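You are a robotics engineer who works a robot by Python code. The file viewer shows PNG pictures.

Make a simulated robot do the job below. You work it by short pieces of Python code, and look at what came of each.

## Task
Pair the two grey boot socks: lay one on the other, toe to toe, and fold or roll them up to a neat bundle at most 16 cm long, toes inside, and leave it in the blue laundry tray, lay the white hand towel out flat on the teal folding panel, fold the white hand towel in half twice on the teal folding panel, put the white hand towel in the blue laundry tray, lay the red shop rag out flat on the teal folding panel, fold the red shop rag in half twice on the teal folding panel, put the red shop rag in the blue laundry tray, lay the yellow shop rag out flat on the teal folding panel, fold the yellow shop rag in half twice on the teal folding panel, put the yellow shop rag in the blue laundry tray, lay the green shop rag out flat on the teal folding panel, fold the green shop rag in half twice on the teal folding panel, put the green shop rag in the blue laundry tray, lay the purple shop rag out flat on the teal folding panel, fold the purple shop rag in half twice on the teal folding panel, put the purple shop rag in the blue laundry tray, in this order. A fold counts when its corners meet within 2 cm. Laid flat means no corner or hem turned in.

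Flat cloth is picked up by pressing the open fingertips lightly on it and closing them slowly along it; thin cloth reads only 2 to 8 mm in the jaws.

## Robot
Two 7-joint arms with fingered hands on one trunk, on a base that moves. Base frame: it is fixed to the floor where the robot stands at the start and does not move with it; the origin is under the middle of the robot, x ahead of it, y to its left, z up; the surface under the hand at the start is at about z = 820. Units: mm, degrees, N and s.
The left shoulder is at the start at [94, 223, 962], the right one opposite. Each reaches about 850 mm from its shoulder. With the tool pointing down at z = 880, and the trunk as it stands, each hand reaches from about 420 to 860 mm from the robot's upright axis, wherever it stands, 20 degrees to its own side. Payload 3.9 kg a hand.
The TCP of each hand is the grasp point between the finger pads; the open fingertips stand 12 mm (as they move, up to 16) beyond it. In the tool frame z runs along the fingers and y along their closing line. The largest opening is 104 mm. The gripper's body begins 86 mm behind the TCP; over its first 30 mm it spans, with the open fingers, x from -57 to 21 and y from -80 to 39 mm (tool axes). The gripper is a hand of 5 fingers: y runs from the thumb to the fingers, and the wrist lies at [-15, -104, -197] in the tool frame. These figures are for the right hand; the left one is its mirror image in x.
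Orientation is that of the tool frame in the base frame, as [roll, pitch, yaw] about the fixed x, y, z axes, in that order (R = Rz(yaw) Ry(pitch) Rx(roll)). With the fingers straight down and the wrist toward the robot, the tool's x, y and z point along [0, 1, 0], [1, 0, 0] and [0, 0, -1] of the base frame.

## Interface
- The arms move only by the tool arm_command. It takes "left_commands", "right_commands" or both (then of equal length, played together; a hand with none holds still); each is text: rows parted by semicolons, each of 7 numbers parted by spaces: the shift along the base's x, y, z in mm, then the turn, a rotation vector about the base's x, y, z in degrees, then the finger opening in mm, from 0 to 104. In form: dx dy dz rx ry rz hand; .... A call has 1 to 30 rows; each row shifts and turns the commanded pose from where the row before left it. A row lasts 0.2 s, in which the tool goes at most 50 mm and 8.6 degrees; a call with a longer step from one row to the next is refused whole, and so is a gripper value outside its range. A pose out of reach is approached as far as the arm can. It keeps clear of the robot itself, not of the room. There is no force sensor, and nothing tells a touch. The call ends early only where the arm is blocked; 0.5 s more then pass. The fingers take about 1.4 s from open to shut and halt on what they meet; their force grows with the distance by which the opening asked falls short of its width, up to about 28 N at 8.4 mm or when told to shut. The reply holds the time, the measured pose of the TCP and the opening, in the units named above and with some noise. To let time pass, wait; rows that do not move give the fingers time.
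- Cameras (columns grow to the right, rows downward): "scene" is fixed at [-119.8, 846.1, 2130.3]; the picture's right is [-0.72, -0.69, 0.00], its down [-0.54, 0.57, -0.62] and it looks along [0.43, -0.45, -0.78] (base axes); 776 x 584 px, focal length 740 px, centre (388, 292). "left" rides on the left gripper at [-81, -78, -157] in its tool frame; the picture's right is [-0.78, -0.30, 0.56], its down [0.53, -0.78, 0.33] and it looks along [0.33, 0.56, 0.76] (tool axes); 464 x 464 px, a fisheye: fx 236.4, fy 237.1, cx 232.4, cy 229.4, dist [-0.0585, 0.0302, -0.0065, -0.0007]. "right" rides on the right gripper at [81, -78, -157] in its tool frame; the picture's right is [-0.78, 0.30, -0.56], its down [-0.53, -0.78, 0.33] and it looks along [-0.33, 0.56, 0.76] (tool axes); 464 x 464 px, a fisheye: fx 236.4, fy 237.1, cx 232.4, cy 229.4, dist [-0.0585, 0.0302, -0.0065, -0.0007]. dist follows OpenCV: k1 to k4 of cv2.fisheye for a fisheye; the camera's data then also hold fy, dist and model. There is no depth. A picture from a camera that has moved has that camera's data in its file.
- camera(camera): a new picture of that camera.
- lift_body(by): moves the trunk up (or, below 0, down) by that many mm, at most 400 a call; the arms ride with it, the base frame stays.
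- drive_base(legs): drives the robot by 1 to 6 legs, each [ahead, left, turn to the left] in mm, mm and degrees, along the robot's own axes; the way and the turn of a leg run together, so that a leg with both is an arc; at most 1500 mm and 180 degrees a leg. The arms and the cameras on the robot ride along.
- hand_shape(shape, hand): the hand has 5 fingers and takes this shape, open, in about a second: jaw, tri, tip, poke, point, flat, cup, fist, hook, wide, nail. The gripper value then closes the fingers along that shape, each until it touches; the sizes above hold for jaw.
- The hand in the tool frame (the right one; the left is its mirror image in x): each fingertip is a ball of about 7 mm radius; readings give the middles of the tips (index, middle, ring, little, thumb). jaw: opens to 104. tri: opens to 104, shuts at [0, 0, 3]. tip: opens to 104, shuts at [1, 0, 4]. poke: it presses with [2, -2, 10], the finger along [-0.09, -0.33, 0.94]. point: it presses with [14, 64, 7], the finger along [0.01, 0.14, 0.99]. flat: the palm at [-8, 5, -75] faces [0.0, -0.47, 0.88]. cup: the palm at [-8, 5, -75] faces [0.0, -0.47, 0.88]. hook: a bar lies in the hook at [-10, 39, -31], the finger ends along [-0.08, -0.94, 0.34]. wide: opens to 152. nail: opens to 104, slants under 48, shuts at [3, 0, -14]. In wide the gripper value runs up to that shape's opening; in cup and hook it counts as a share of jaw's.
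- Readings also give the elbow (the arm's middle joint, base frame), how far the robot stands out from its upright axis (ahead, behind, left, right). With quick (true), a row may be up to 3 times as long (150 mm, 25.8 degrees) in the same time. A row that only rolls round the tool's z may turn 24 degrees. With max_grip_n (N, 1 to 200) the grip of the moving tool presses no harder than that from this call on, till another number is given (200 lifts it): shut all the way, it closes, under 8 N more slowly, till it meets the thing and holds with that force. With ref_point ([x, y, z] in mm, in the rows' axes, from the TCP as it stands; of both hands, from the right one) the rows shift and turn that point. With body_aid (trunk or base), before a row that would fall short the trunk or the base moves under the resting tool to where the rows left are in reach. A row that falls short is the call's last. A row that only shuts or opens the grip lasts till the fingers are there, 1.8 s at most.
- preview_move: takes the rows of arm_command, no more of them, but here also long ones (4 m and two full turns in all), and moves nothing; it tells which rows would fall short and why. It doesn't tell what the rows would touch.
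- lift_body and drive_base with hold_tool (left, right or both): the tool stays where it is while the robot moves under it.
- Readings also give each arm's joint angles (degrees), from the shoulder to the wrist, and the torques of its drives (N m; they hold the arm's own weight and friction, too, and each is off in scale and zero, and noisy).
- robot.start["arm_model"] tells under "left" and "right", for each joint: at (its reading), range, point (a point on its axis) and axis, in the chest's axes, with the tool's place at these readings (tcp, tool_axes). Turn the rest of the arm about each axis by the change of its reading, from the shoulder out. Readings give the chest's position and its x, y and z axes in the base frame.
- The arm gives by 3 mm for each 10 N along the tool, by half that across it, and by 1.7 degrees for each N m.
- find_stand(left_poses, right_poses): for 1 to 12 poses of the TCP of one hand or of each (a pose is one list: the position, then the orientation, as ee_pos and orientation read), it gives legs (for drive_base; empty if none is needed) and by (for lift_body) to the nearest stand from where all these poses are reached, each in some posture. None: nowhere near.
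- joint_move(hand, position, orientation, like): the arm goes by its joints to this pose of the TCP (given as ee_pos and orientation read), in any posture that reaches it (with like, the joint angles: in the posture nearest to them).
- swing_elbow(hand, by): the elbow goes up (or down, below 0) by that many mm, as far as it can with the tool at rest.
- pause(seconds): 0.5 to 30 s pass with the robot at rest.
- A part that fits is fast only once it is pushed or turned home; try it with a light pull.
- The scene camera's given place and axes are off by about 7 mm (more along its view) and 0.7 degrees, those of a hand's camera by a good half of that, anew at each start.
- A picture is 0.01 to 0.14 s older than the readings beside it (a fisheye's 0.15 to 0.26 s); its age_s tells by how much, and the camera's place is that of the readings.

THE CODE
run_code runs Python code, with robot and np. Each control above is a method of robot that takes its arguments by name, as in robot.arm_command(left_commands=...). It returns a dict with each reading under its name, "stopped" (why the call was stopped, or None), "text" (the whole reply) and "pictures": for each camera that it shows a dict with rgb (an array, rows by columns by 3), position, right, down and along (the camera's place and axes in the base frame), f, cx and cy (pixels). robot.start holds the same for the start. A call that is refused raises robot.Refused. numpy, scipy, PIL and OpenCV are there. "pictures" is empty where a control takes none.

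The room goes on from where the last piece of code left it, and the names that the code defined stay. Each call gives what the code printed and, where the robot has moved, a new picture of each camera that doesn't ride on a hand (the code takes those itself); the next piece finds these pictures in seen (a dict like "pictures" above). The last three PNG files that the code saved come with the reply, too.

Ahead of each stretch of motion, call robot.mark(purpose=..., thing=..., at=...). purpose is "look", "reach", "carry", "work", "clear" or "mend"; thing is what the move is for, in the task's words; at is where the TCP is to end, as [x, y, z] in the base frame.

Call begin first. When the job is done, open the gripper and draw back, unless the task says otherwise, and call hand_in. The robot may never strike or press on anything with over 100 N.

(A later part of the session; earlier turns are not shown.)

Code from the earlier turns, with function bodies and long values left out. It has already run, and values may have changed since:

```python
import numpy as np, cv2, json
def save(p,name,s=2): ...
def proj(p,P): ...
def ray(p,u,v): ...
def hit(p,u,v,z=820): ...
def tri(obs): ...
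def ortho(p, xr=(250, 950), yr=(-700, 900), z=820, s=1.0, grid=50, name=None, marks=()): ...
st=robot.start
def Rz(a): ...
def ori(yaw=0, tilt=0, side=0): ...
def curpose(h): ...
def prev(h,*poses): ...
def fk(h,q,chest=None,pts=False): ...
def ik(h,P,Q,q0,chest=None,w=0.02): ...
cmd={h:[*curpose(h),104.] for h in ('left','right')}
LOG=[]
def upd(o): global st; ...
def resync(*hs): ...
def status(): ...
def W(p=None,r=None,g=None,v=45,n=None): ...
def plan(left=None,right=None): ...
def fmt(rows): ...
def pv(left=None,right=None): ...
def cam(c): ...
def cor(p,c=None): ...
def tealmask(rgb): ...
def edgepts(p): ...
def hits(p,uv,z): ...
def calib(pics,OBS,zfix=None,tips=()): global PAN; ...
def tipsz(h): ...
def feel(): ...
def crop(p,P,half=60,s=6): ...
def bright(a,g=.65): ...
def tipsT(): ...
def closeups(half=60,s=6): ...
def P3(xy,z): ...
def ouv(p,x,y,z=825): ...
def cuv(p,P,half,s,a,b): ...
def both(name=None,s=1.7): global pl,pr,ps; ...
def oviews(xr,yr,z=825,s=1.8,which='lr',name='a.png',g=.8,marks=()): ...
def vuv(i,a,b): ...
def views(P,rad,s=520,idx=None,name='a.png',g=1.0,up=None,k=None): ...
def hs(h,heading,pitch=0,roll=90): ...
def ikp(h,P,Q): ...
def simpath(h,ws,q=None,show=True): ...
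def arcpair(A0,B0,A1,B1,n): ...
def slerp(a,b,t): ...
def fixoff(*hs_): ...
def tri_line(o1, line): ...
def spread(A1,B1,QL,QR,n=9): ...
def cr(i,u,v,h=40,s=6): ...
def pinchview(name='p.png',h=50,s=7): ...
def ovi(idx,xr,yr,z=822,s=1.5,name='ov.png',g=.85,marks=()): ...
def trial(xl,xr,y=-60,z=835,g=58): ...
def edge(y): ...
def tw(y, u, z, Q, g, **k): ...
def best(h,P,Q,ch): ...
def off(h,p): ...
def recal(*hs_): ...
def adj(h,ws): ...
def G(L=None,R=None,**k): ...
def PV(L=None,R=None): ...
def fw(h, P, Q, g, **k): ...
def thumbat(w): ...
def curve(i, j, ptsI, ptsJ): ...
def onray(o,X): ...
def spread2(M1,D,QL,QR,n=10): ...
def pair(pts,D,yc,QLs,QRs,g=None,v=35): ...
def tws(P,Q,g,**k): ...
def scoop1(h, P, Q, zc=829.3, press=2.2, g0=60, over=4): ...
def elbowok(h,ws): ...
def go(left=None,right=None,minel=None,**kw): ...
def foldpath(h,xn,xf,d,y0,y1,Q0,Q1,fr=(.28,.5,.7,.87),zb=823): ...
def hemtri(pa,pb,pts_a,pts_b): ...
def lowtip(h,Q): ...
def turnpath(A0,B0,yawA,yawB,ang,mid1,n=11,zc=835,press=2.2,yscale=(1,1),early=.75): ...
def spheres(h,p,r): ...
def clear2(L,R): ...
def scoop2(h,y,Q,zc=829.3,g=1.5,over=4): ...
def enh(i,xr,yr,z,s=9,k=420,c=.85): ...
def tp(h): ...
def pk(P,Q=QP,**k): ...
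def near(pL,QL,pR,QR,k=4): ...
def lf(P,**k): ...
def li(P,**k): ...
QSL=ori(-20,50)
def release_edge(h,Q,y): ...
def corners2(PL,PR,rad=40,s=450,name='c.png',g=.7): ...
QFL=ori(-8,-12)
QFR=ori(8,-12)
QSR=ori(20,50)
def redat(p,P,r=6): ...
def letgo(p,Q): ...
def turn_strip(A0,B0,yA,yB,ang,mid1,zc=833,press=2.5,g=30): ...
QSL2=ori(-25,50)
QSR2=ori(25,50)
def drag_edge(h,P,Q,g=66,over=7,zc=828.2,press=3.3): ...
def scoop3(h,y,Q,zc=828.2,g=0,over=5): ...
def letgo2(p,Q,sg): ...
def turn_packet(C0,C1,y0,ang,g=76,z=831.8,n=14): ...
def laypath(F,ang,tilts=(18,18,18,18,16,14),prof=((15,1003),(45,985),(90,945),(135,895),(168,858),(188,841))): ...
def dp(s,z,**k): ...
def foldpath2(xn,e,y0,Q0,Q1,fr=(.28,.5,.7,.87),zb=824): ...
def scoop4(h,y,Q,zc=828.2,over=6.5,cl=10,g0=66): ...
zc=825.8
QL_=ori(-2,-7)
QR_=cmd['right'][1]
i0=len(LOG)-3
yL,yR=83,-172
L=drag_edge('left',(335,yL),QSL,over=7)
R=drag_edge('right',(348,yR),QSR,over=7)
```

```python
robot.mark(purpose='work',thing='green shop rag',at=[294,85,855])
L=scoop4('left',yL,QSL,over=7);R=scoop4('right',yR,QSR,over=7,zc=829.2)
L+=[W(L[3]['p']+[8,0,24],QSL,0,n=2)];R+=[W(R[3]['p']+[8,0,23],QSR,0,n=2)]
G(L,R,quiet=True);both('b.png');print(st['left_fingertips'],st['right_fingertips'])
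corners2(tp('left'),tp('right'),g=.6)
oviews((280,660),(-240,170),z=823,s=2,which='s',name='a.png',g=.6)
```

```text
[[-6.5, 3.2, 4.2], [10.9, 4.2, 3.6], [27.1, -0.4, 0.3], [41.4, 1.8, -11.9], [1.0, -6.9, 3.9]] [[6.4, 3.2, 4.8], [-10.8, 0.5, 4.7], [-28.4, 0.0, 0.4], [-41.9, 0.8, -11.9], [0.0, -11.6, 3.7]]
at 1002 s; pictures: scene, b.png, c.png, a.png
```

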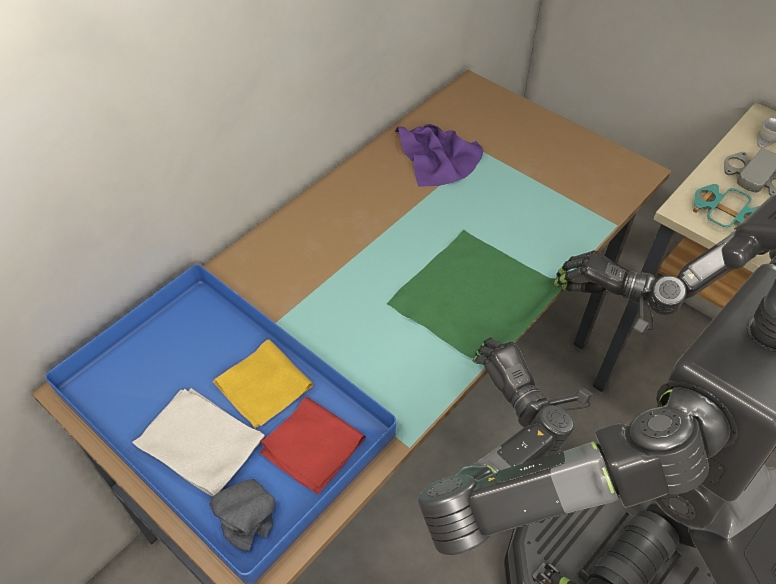

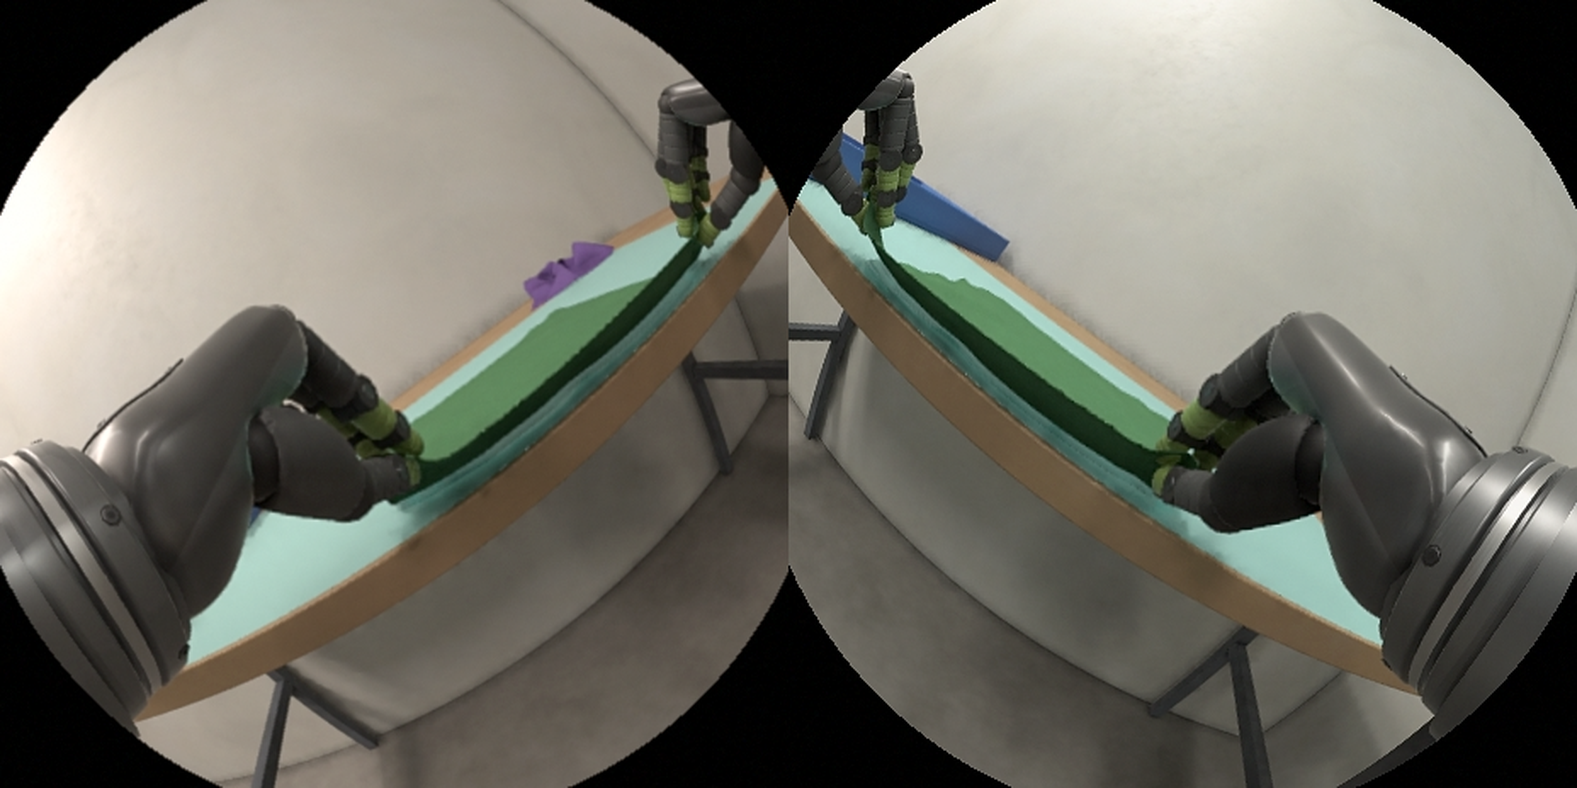

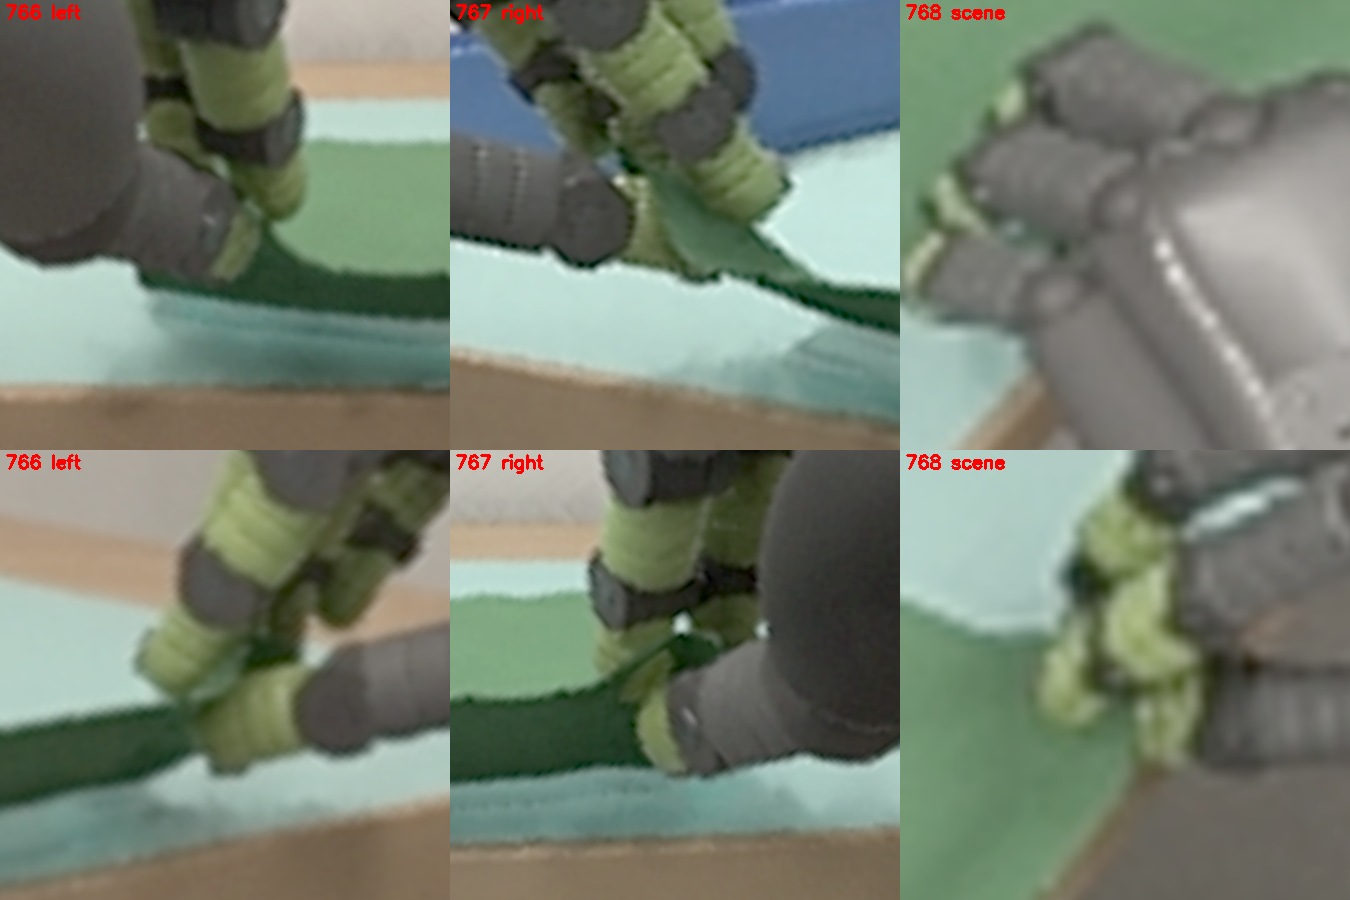

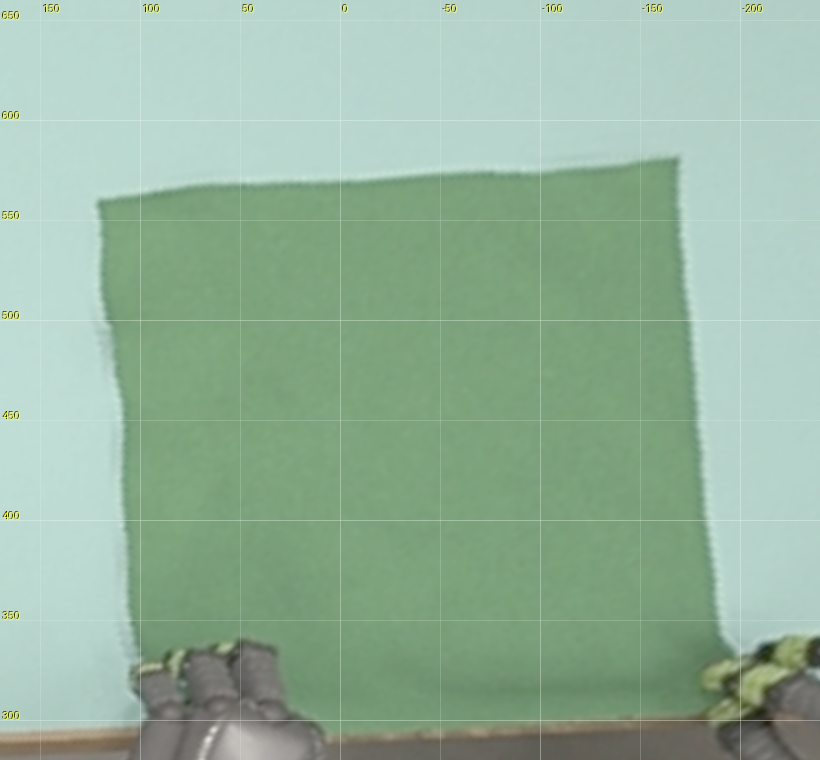

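```python
pL,pR=tp('left'),tp('right')
eL=np.array([541,103,839.]);eR=np.array([558,-152,839.])
robot.mark(purpose='work',thing='green shop rag',at=list(eL))
L=foldpath2(292,eL,pL[1],QSL,QFL,zb=823);R=foldpath2(304,eR,pR[1],QSR,QFR,zb=823)
print([np.round(w['p']) for w in L],PV(L,R),clear2(L,R))
G(L,R,quiet=True);both('b.png')
oviews((380,620),(-220,170),z=825,s=1.35,which='lrs',name='a.png',g=.55)
```

```text
left maxerr 0 min elbow z 1049 min wrist z 946 q [89, 16, -100, 50, 81, -56, 31] elbow [226.0, 277.0, 1116.0] wrist [483.0, 126.0, 1057.0]
right maxerr 0 min elbow z 1029 min wrist z 945 q [84, 12, -86, 40, 73, -60, 22] elbow [222.0, -293.0, 1090.0] wrist [500.0, -175.0, 1055.0]
[array([362.,  89., 904.]), array([416.,  93., 946.]), array([466.,  97., 905.]), array([509., 100., 862.]), array([541., 103., 839.])] every row is in reach (52, 11)
at 1007 s; pictures: scene, b.png, a.png
```

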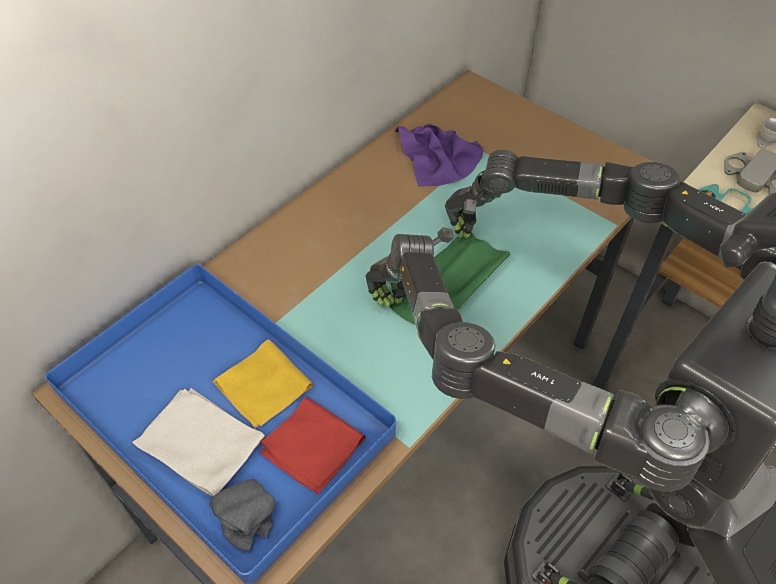

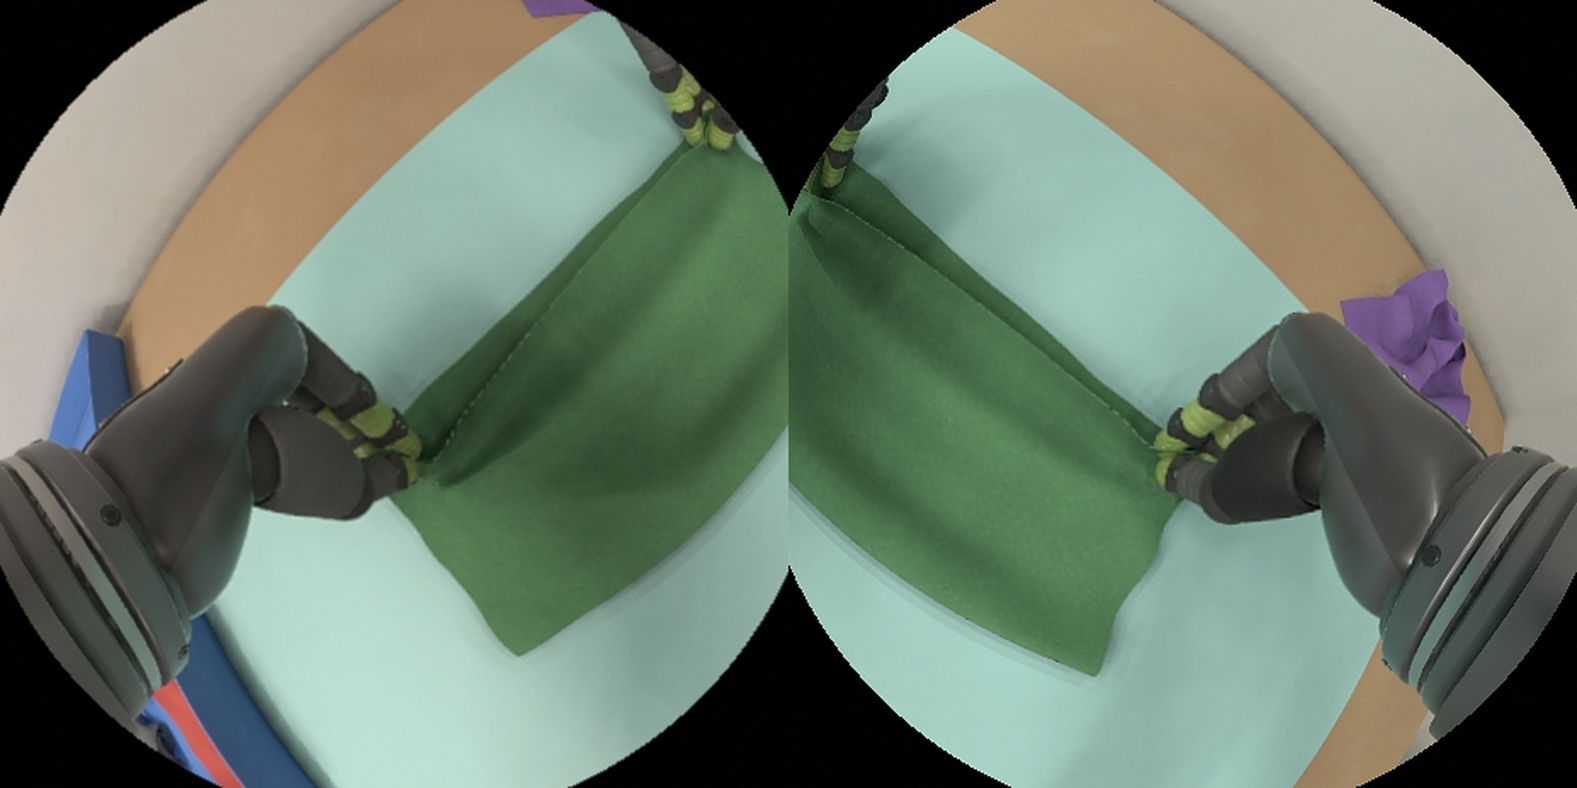

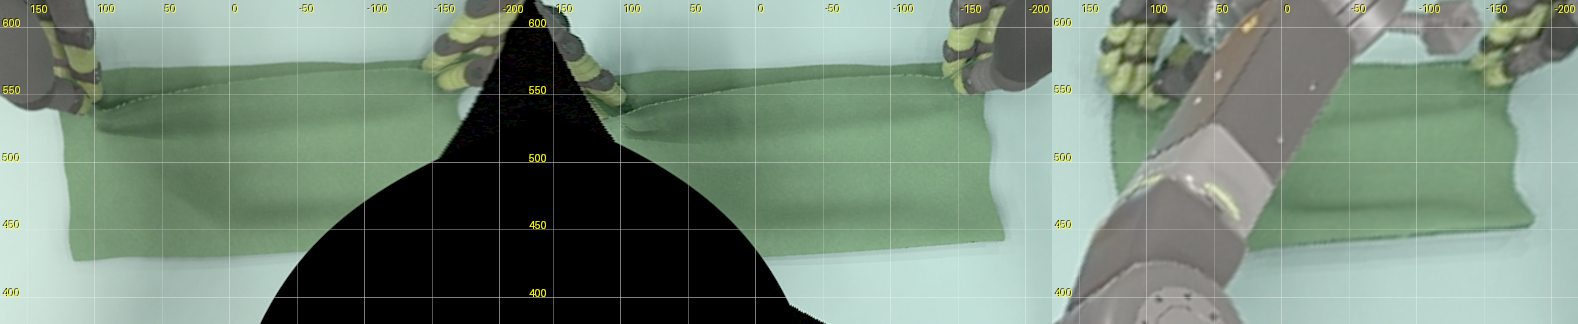

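```python
L=letgo(tp('left'),QFL)[1:];R=letgo(tp('right')+[-3,0,0],QFR)[1:]
G(L,R,quiet=True);upd(robot.pause(seconds=1));both('b.png')
corners2((560,118,826),(578,-168,826),rad=45,g=.55)
oviews((380,620),(-220,170),z=825,s=1.35,which='lrs',name='a.png',g=.55)
```

```text
at 1010 s; pictures: scene, b.png, c.png, a.png
```

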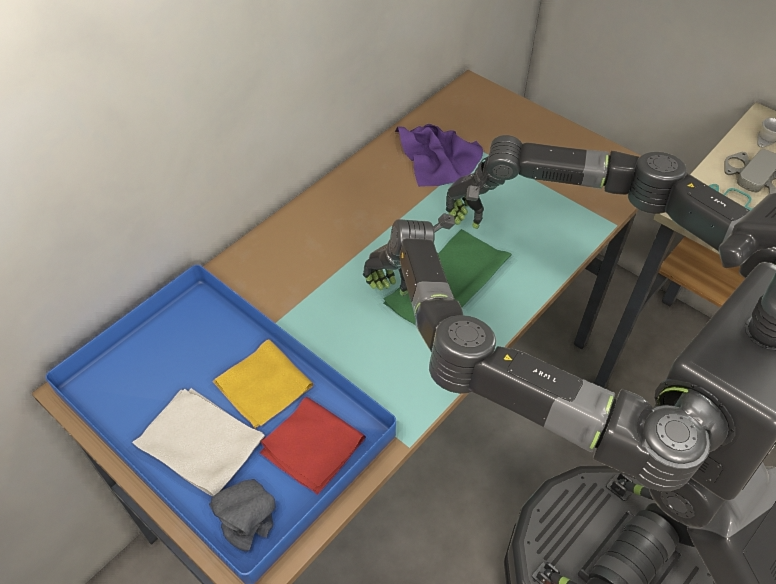

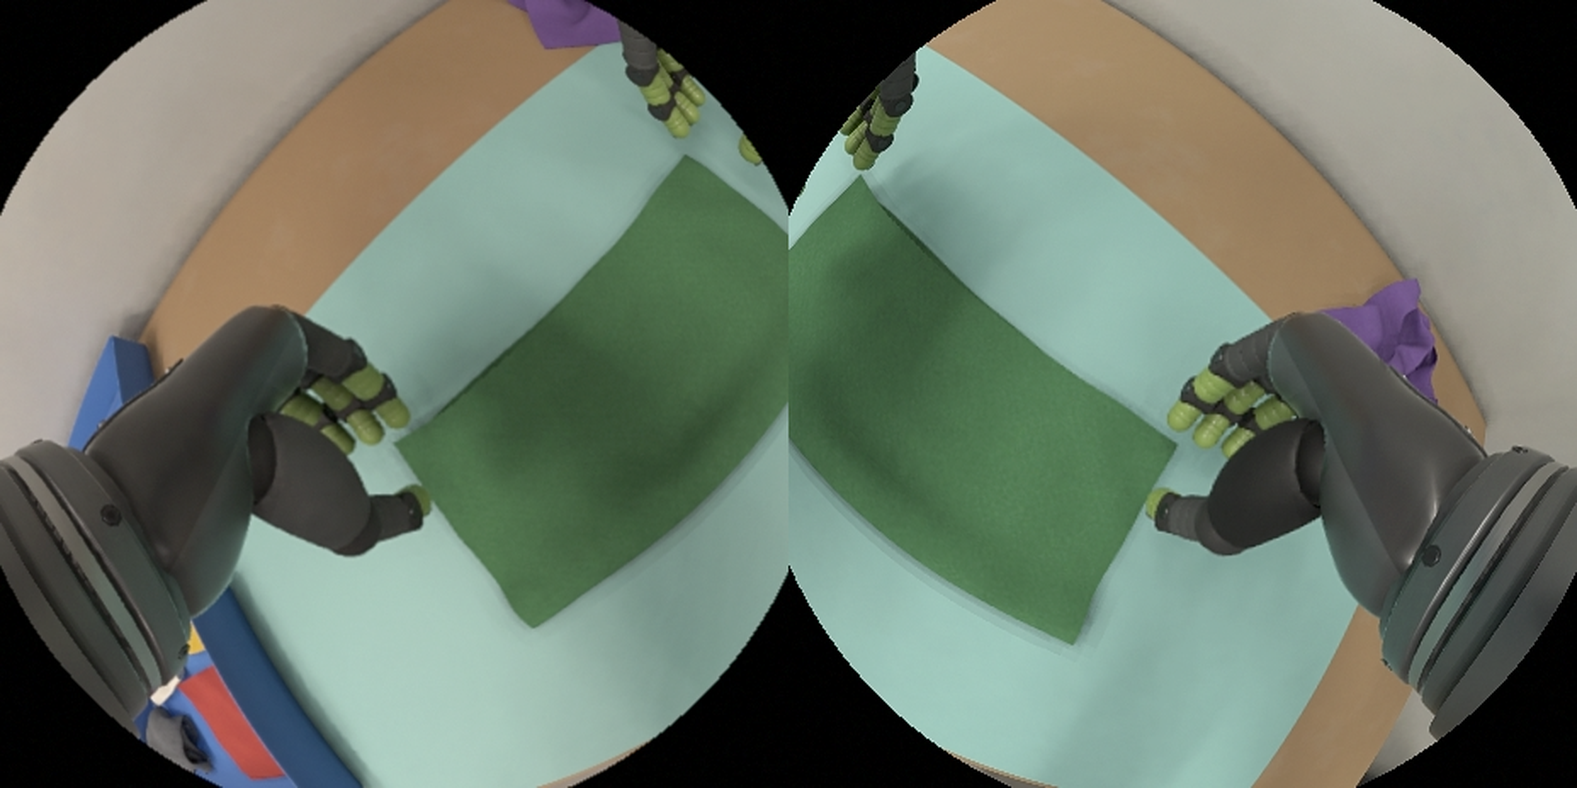

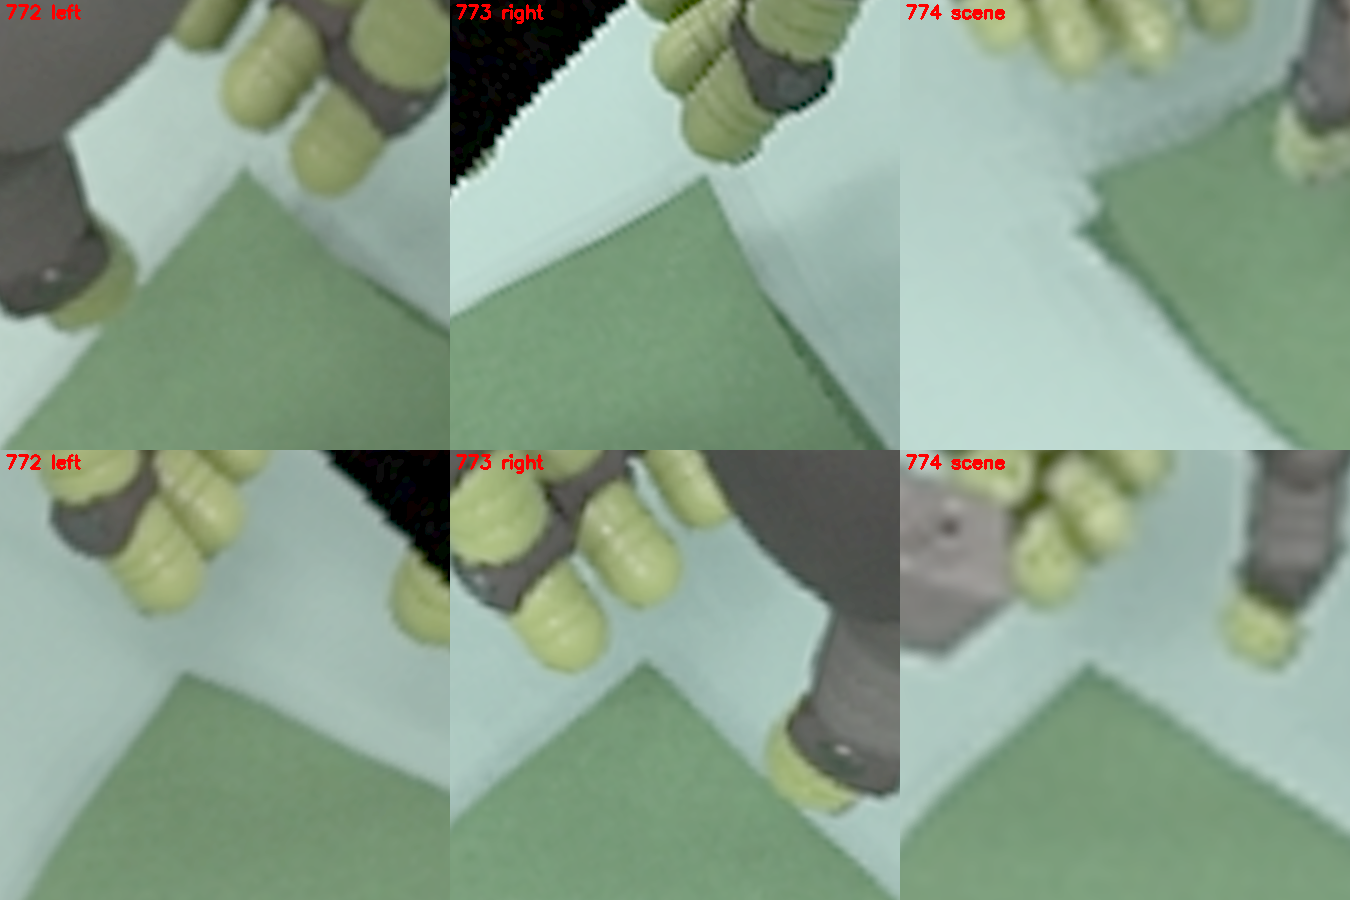

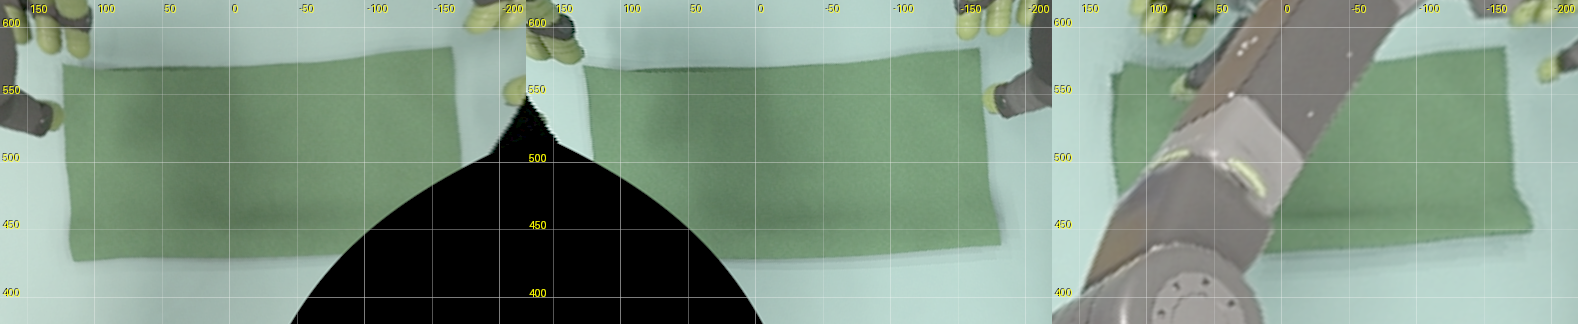

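```python
recal()
S0,S1,S2=turn_strip((499,81),(510,-133),-84,-46,90,(454,-28))
robot.mark(purpose='reach',thing='green shop rag',at=[499,81,831])
t=PV(S0[0]+S1[0]+S2[0],S0[1]+S1[1]+S2[1]);c=clear2(S0[0]+S1[0]+S2[0],S0[1]+S1[1]+S2[1]);print(t,c)
assert t=='every row is in reach' and c[0]>30
G(S0[0]+S1[0],S0[1]+S1[1],quiet=True);feel()
robot.mark(purpose='work',thing='green shop rag',at=list(S2[0][-1]['p']))
G(S2[0],S2[1]);both('b.png')
oviews((270,620),(-140,90),z=824,s=2,which='lrs',name='a.png',g=.55)
save(np.hstack([bright(LOG[i]['rgb'],.85) for i in (571,574)]),'c.png',1.2)
```

```text
left maxerr 0 min elbow z 1016 min wrist z 1025 q [70, 15, -85, 103, 30, -94, 90] elbow [206.0, 271.0, 1016.0] wrist [241.0, -30.0, 1025.0]
right maxerr 0 min elbow z 1066 min wrist z 1026 q [79, 3, -79, 33, 86, -48, -20] elbow [225.0, -238.0, 1066.0] wrist [496.0, -107.0, 1026.0]
every row is in reach (53, 0)
left cmdz 830.1 z 832.0 tips [821.  821.9 825.6 837.1 821.8] gap 30.0 tq [17.37, -0.29, 3.58, 0.91, 0.25, 0.24, -0.08]
right cmdz 828.9 z 832.3 tips [821.4 821.2 825.4 838.1 822.5] gap 28.1 tq [13.1, 0.36, 5.01, -0.12, 0.05, 0.0, -0.07]
t=1015.8 rows 12
left [346.1 -32.5 833.9] err [-0.9  1.   5.2] ang 0.5 gap 29.7 elbow [218.0, 274.0, 1052.0] q [78, 16, -93, 104, 36, -91, 96]
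right [561.8 -22.9 832.6] err [ 0.8 -0.4  3.2] ang 0.3 gap 21.7 elbow [227.0, -246.0, 1071.0] q [81, 4, -83, 36, 88, -47, -18]
at 1016 s; pictures: scene, b.png, a.png, c.png
```

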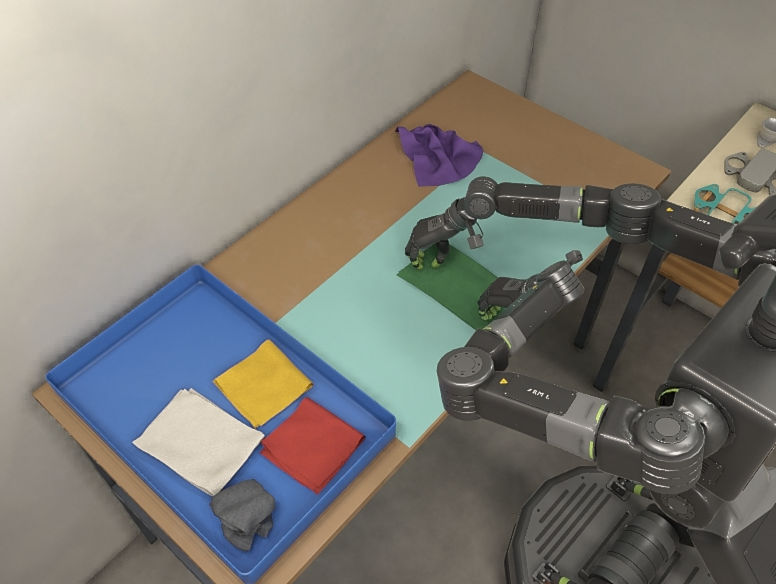

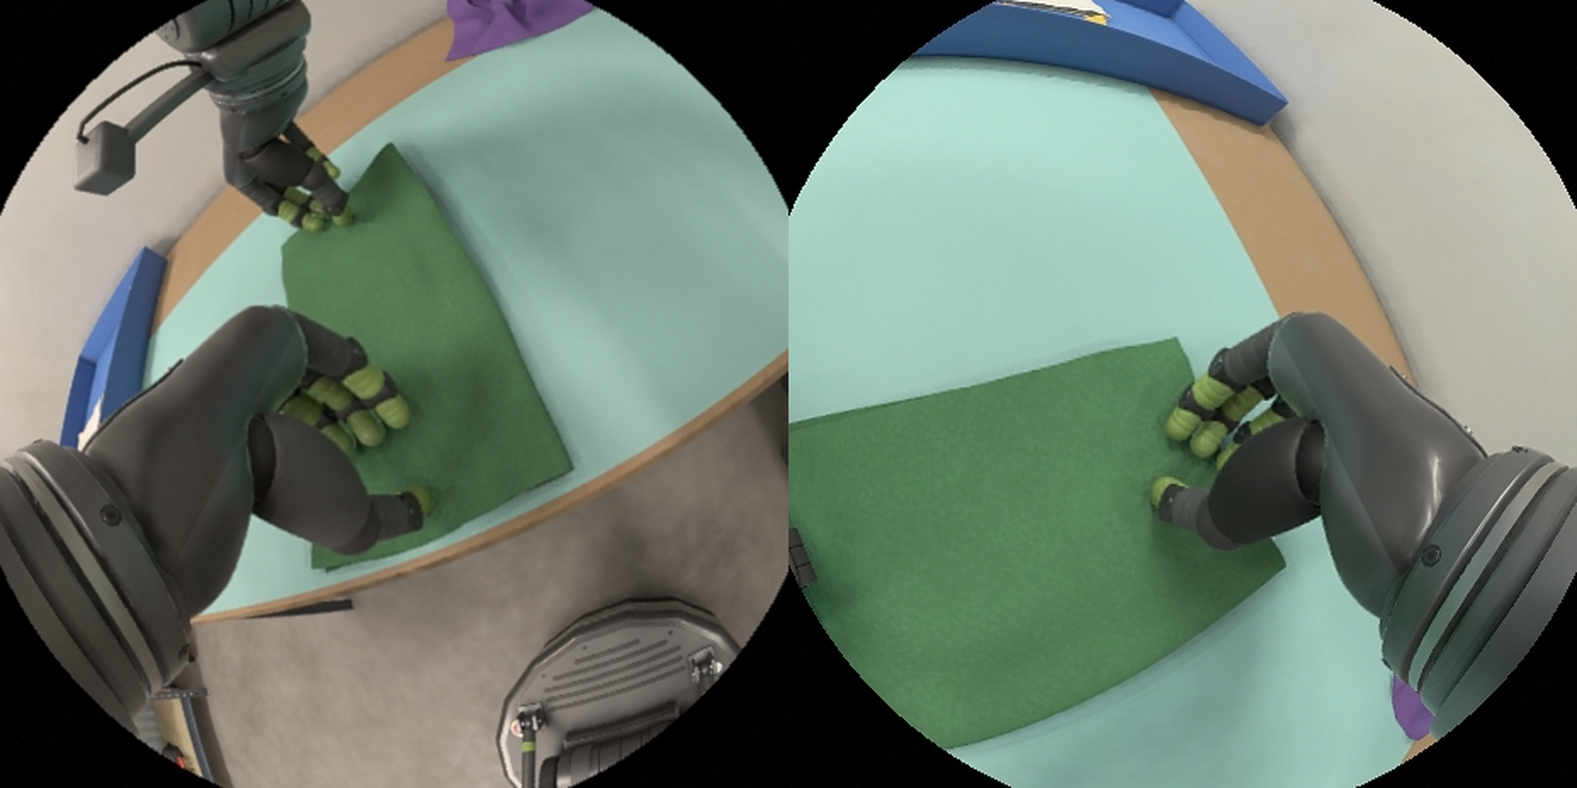

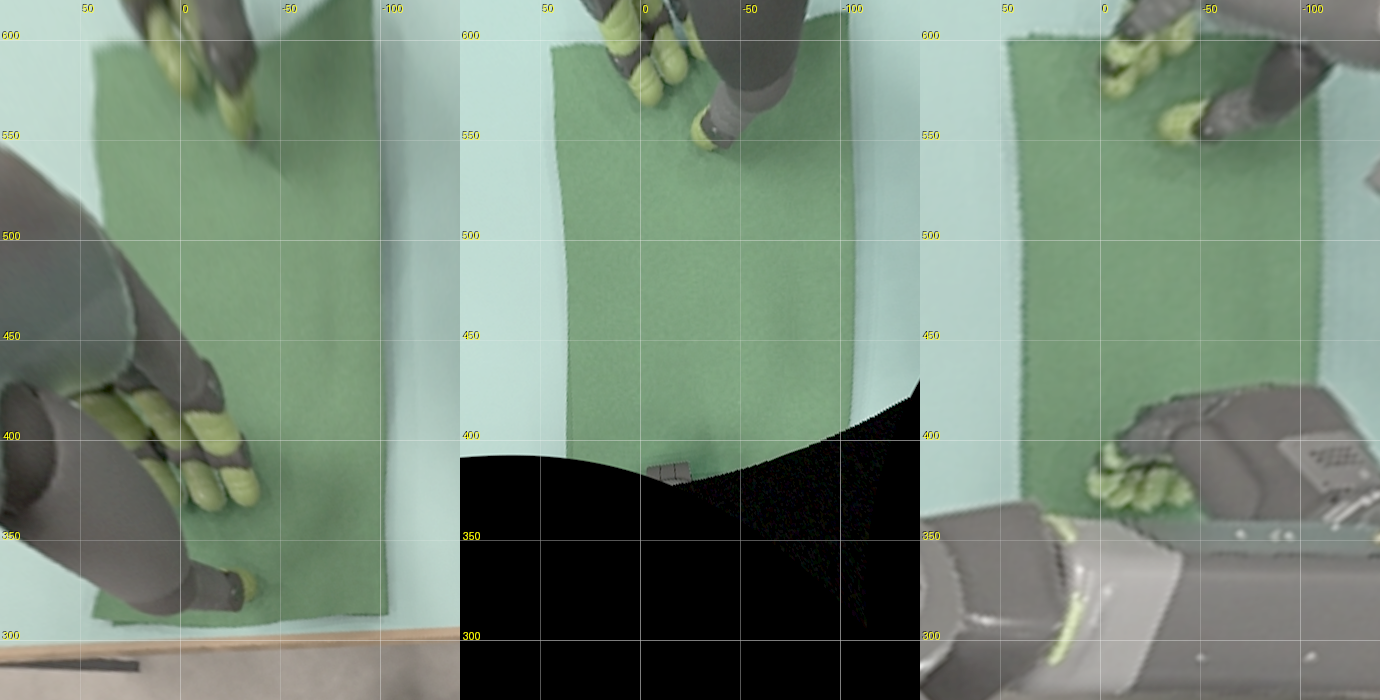

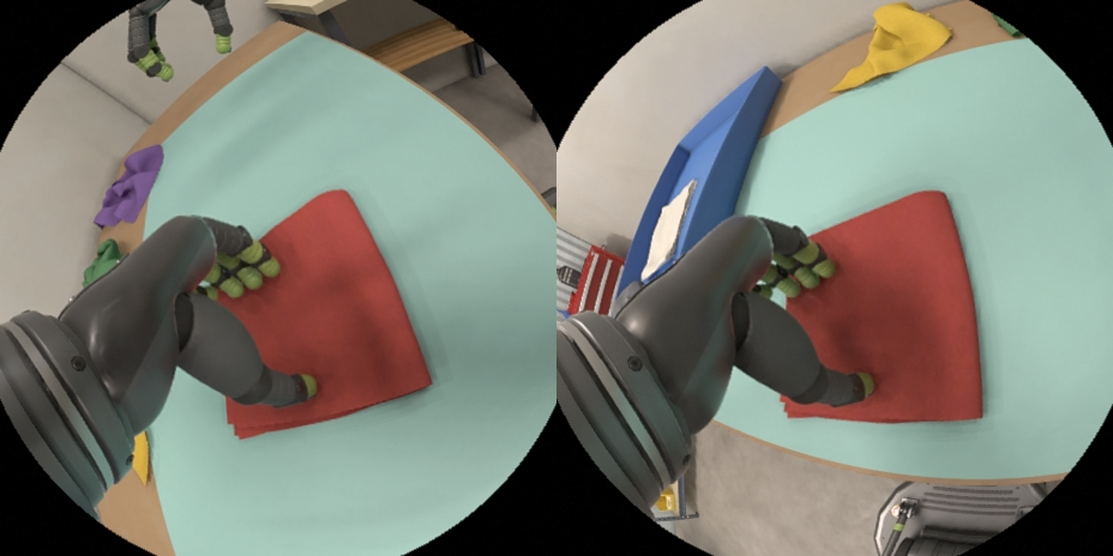

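```python
yL,yR=20,-84
robot.mark(purpose='reach',thing='green shop rag',at=[300,30,822])
pL,pR=tp('left'),tp('right')
L=[W(pL+[0,0,19],None,None,n=2),W([334,yL+22,872],ori(-12,12),50,n=4),fw('left',[edge(yL)+28,yL+6,880],ori(-24,38),66,n=4),fw('left',[edge(yL)+31,yL,851],QSL2,66,n=2)]
R=[W(pR+[0,0,19],None,34,n=2),W([454,yR-10,880],ori(38,12),50,n=4),fw('right',[edge(yR)+28,yR-8,880],ori(27,38),66,n=4),fw('right',[edge(yR)+31,yR,851],QSR2,66,n=2)]
t=PV(L,R);c=clear2(L,R);print(t,c);assert c[0]>30
G(L,R,quiet=True);both('b.png');recal()
oviews((270,620),(-140,90),z=824,s=2,which='s',name='a.png',g=.55)
corners2((309,38,824),(313,-102,824),rad=40,g=.55)
```

```text
left maxerr 0 min elbow z 983 min wrist z 867 q [56, 43, -109, 121, -54, -67, 110] elbow [106.0, 415.0, 983.0] wrist [109.0, 136.0, 867.0]
right maxerr 0 min elbow z 897 min wrist z 866 q [12, 43, -55, 120, -58, -34, 90] elbow [-50.0, -453.0, 897.0] wrist [114.0, -200.0, 866.0]
every row is in reach (49, 2)
at 1020 s; pictures: scene, b.png, a.png, c.png
```

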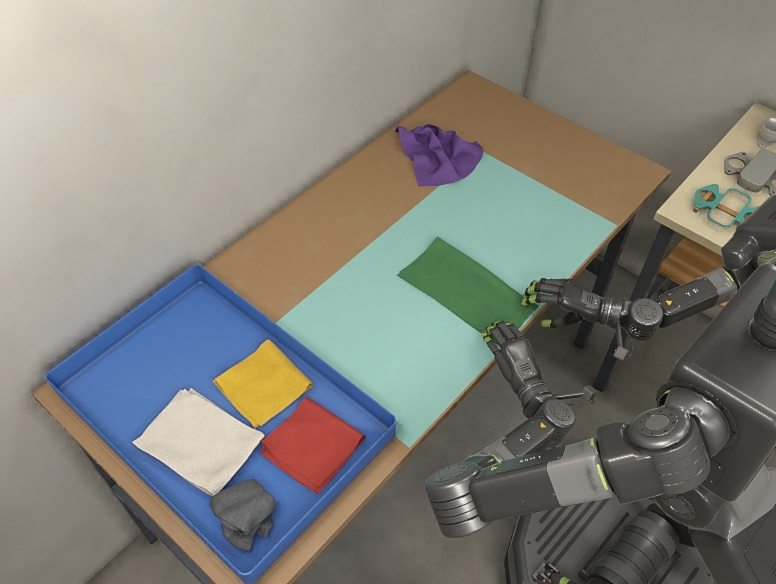

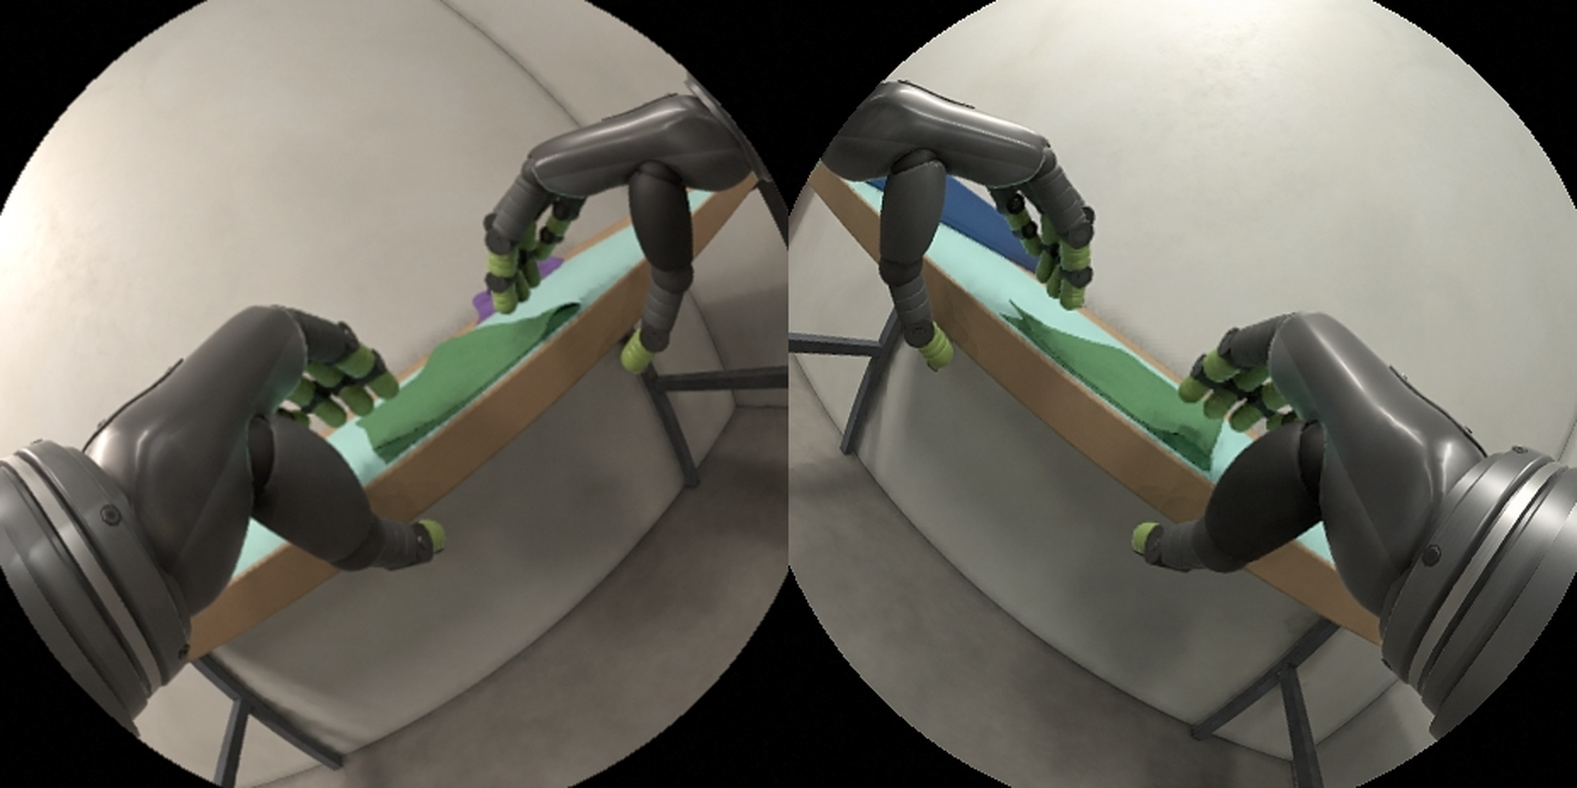

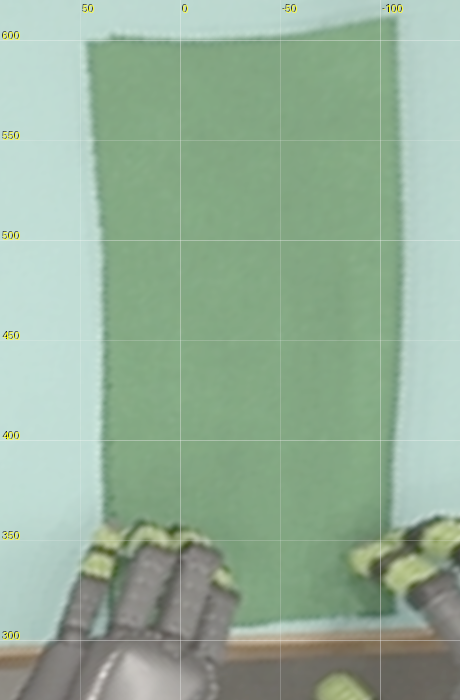

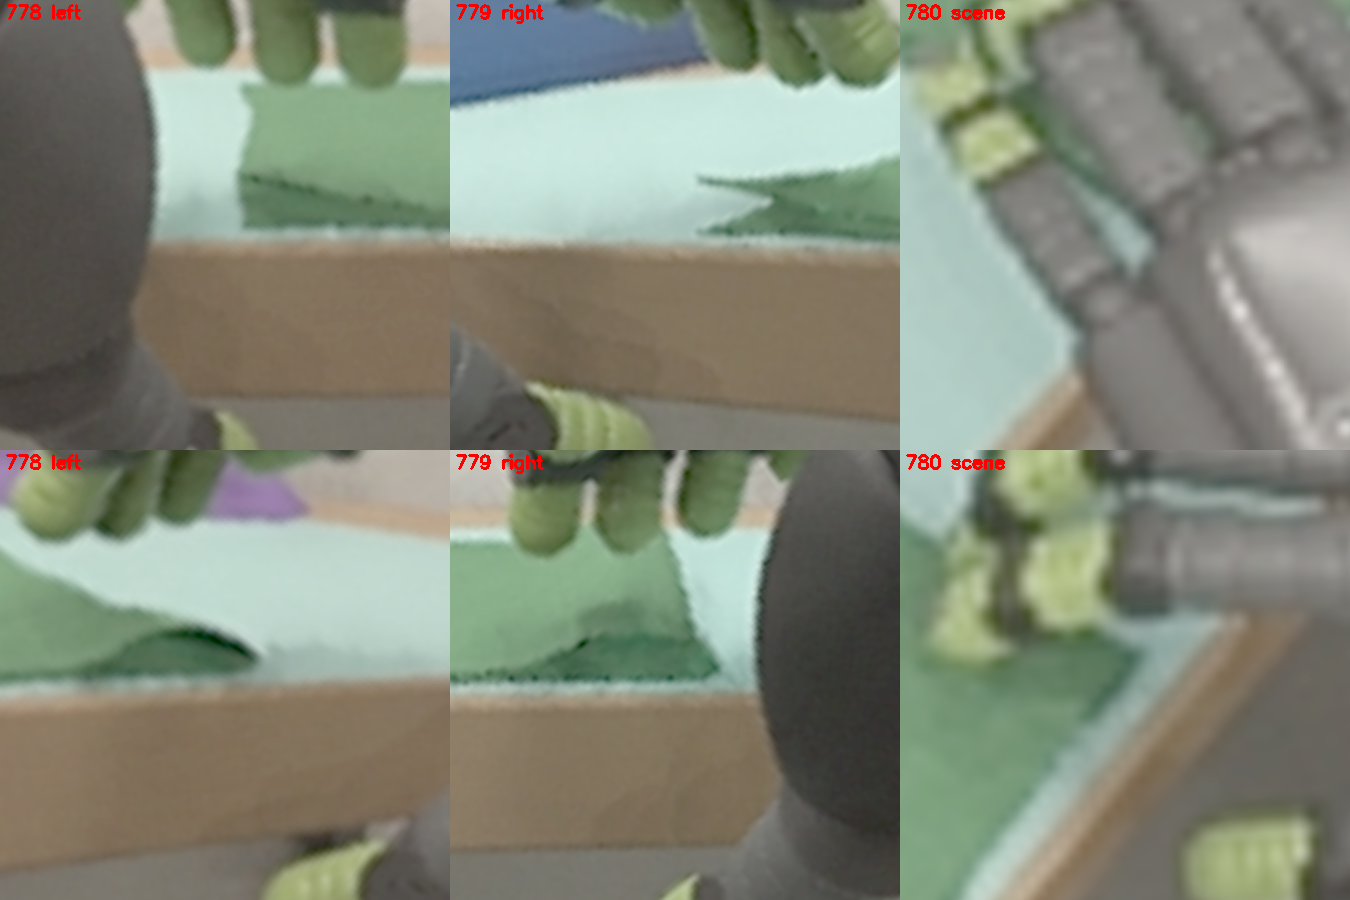

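```python
NR=tri([vuv(778,260,662),vuv(779,720,670)])
views((309,38,824),40,s=450,name='c.png',g=.7,k=3);NL=tri([vuv(778,242,226),vuv(779,697,232)]);NL2=tri([vuv(778,240,176),vuv(779,697,179)]);print(NL,NL2,NR)
yL,yR=18,-85
xL=NL[0][0]+2+26;xR=NR[0][0]-.5+26
print(xL,xR)
assert 328<xL<338 and 334<xR<344
robot.mark(purpose='work',thing='green shop rag',at=[277,28,800])
L=drag_edge('left',(xL,yL),QSL2,over=7,zc=828.8);R=drag_edge('right',(xR,yR),QSR2,over=7,zc=828.8)
print(PV(L,R))
G(L,R,quiet=True);both('b.png');feel()
corners2((edge(yL),yL,822),(edge(yR),yR,822),g=.55)
```

```text
(array([311.6,  35. , 822.7]), [0.5, 0.5]) (array([313.5,  35.4, 831.7]), [0.3, 0.3]) (array([ 314. , -110.2,  825.3]), [0.6, 0.6])
339.6 339.5
Traceback (most recent call last):
  File "code384", line 6, in <module>
    assert 328<xL<338 and 334<xR<344
           ^^^^^^^^^^^^^^^^^^^^^^^^^
AssertionError
at 1020 s; pictures: c.png
```

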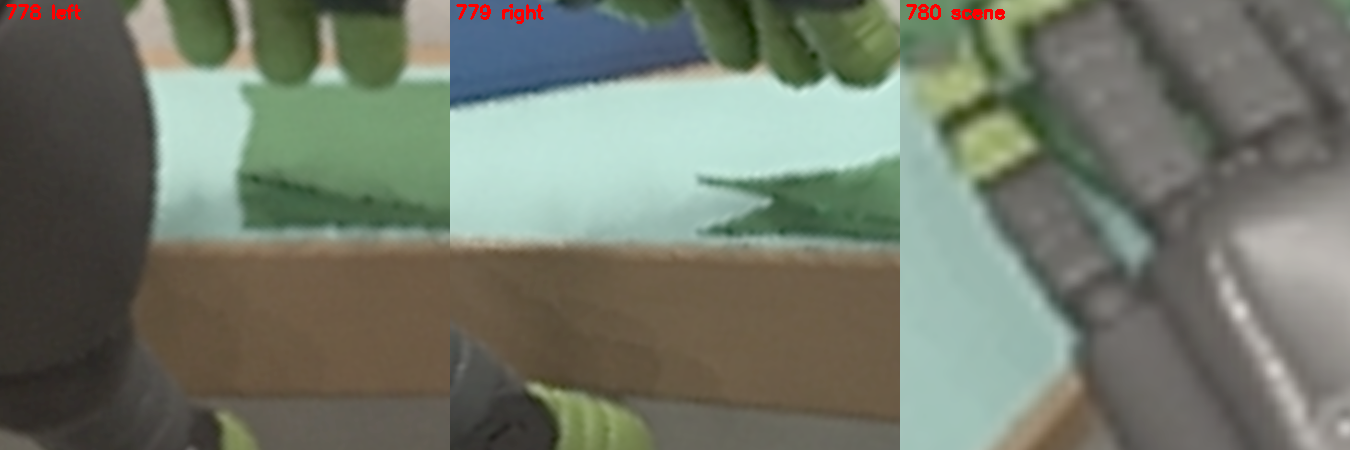

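```python
yL,yR=18,-87;xL,xR=337,339.5
robot.mark(purpose='work',thing='green shop rag',at=[277,28,800])
L=drag_edge('left',(xL,yL),QSL2,over=7,zc=828.8);R=drag_edge('right',(xR,yR),QSR2,over=7,zc=828.8)
print(PV(L,R))
G(L,R,quiet=True);both('b.png');feel()
corners2((edge(yL),yL,822),(edge(yR),yR,822),g=.55)
```

```text
left maxerr 0 min elbow z 965 min wrist z 843 q [51, 42, -110, 119, -59, -70, 111] elbow [94.0, 411.0, 965.0] wrist [85.0, 134.0, 843.0]
right maxerr 0 min elbow z 913 min wrist z 843 q [16, 47, -67, 119, -68, -41, 102] elbow [-39.0, -467.0, 914.0] wrist [90.0, -203.0, 843.0]
every row is in reach
left cmdz 796.4 z 798.8 tips [821.3 820.4 822.4 831.3 758.7] gap 66.3 tq [8.58, 2.78, 3.02, 4.25, -0.41, 0.17, -0.02]
right cmdz 795.9 z 798.0 tips [820.2 820.9 821.8 832.6 757.8] gap 66.5 tq [2.9, 6.38, 2.9, 3.93, -0.09, -0.11, -0.08]
at 1022 s; pictures: scene, b.png, c.png
```

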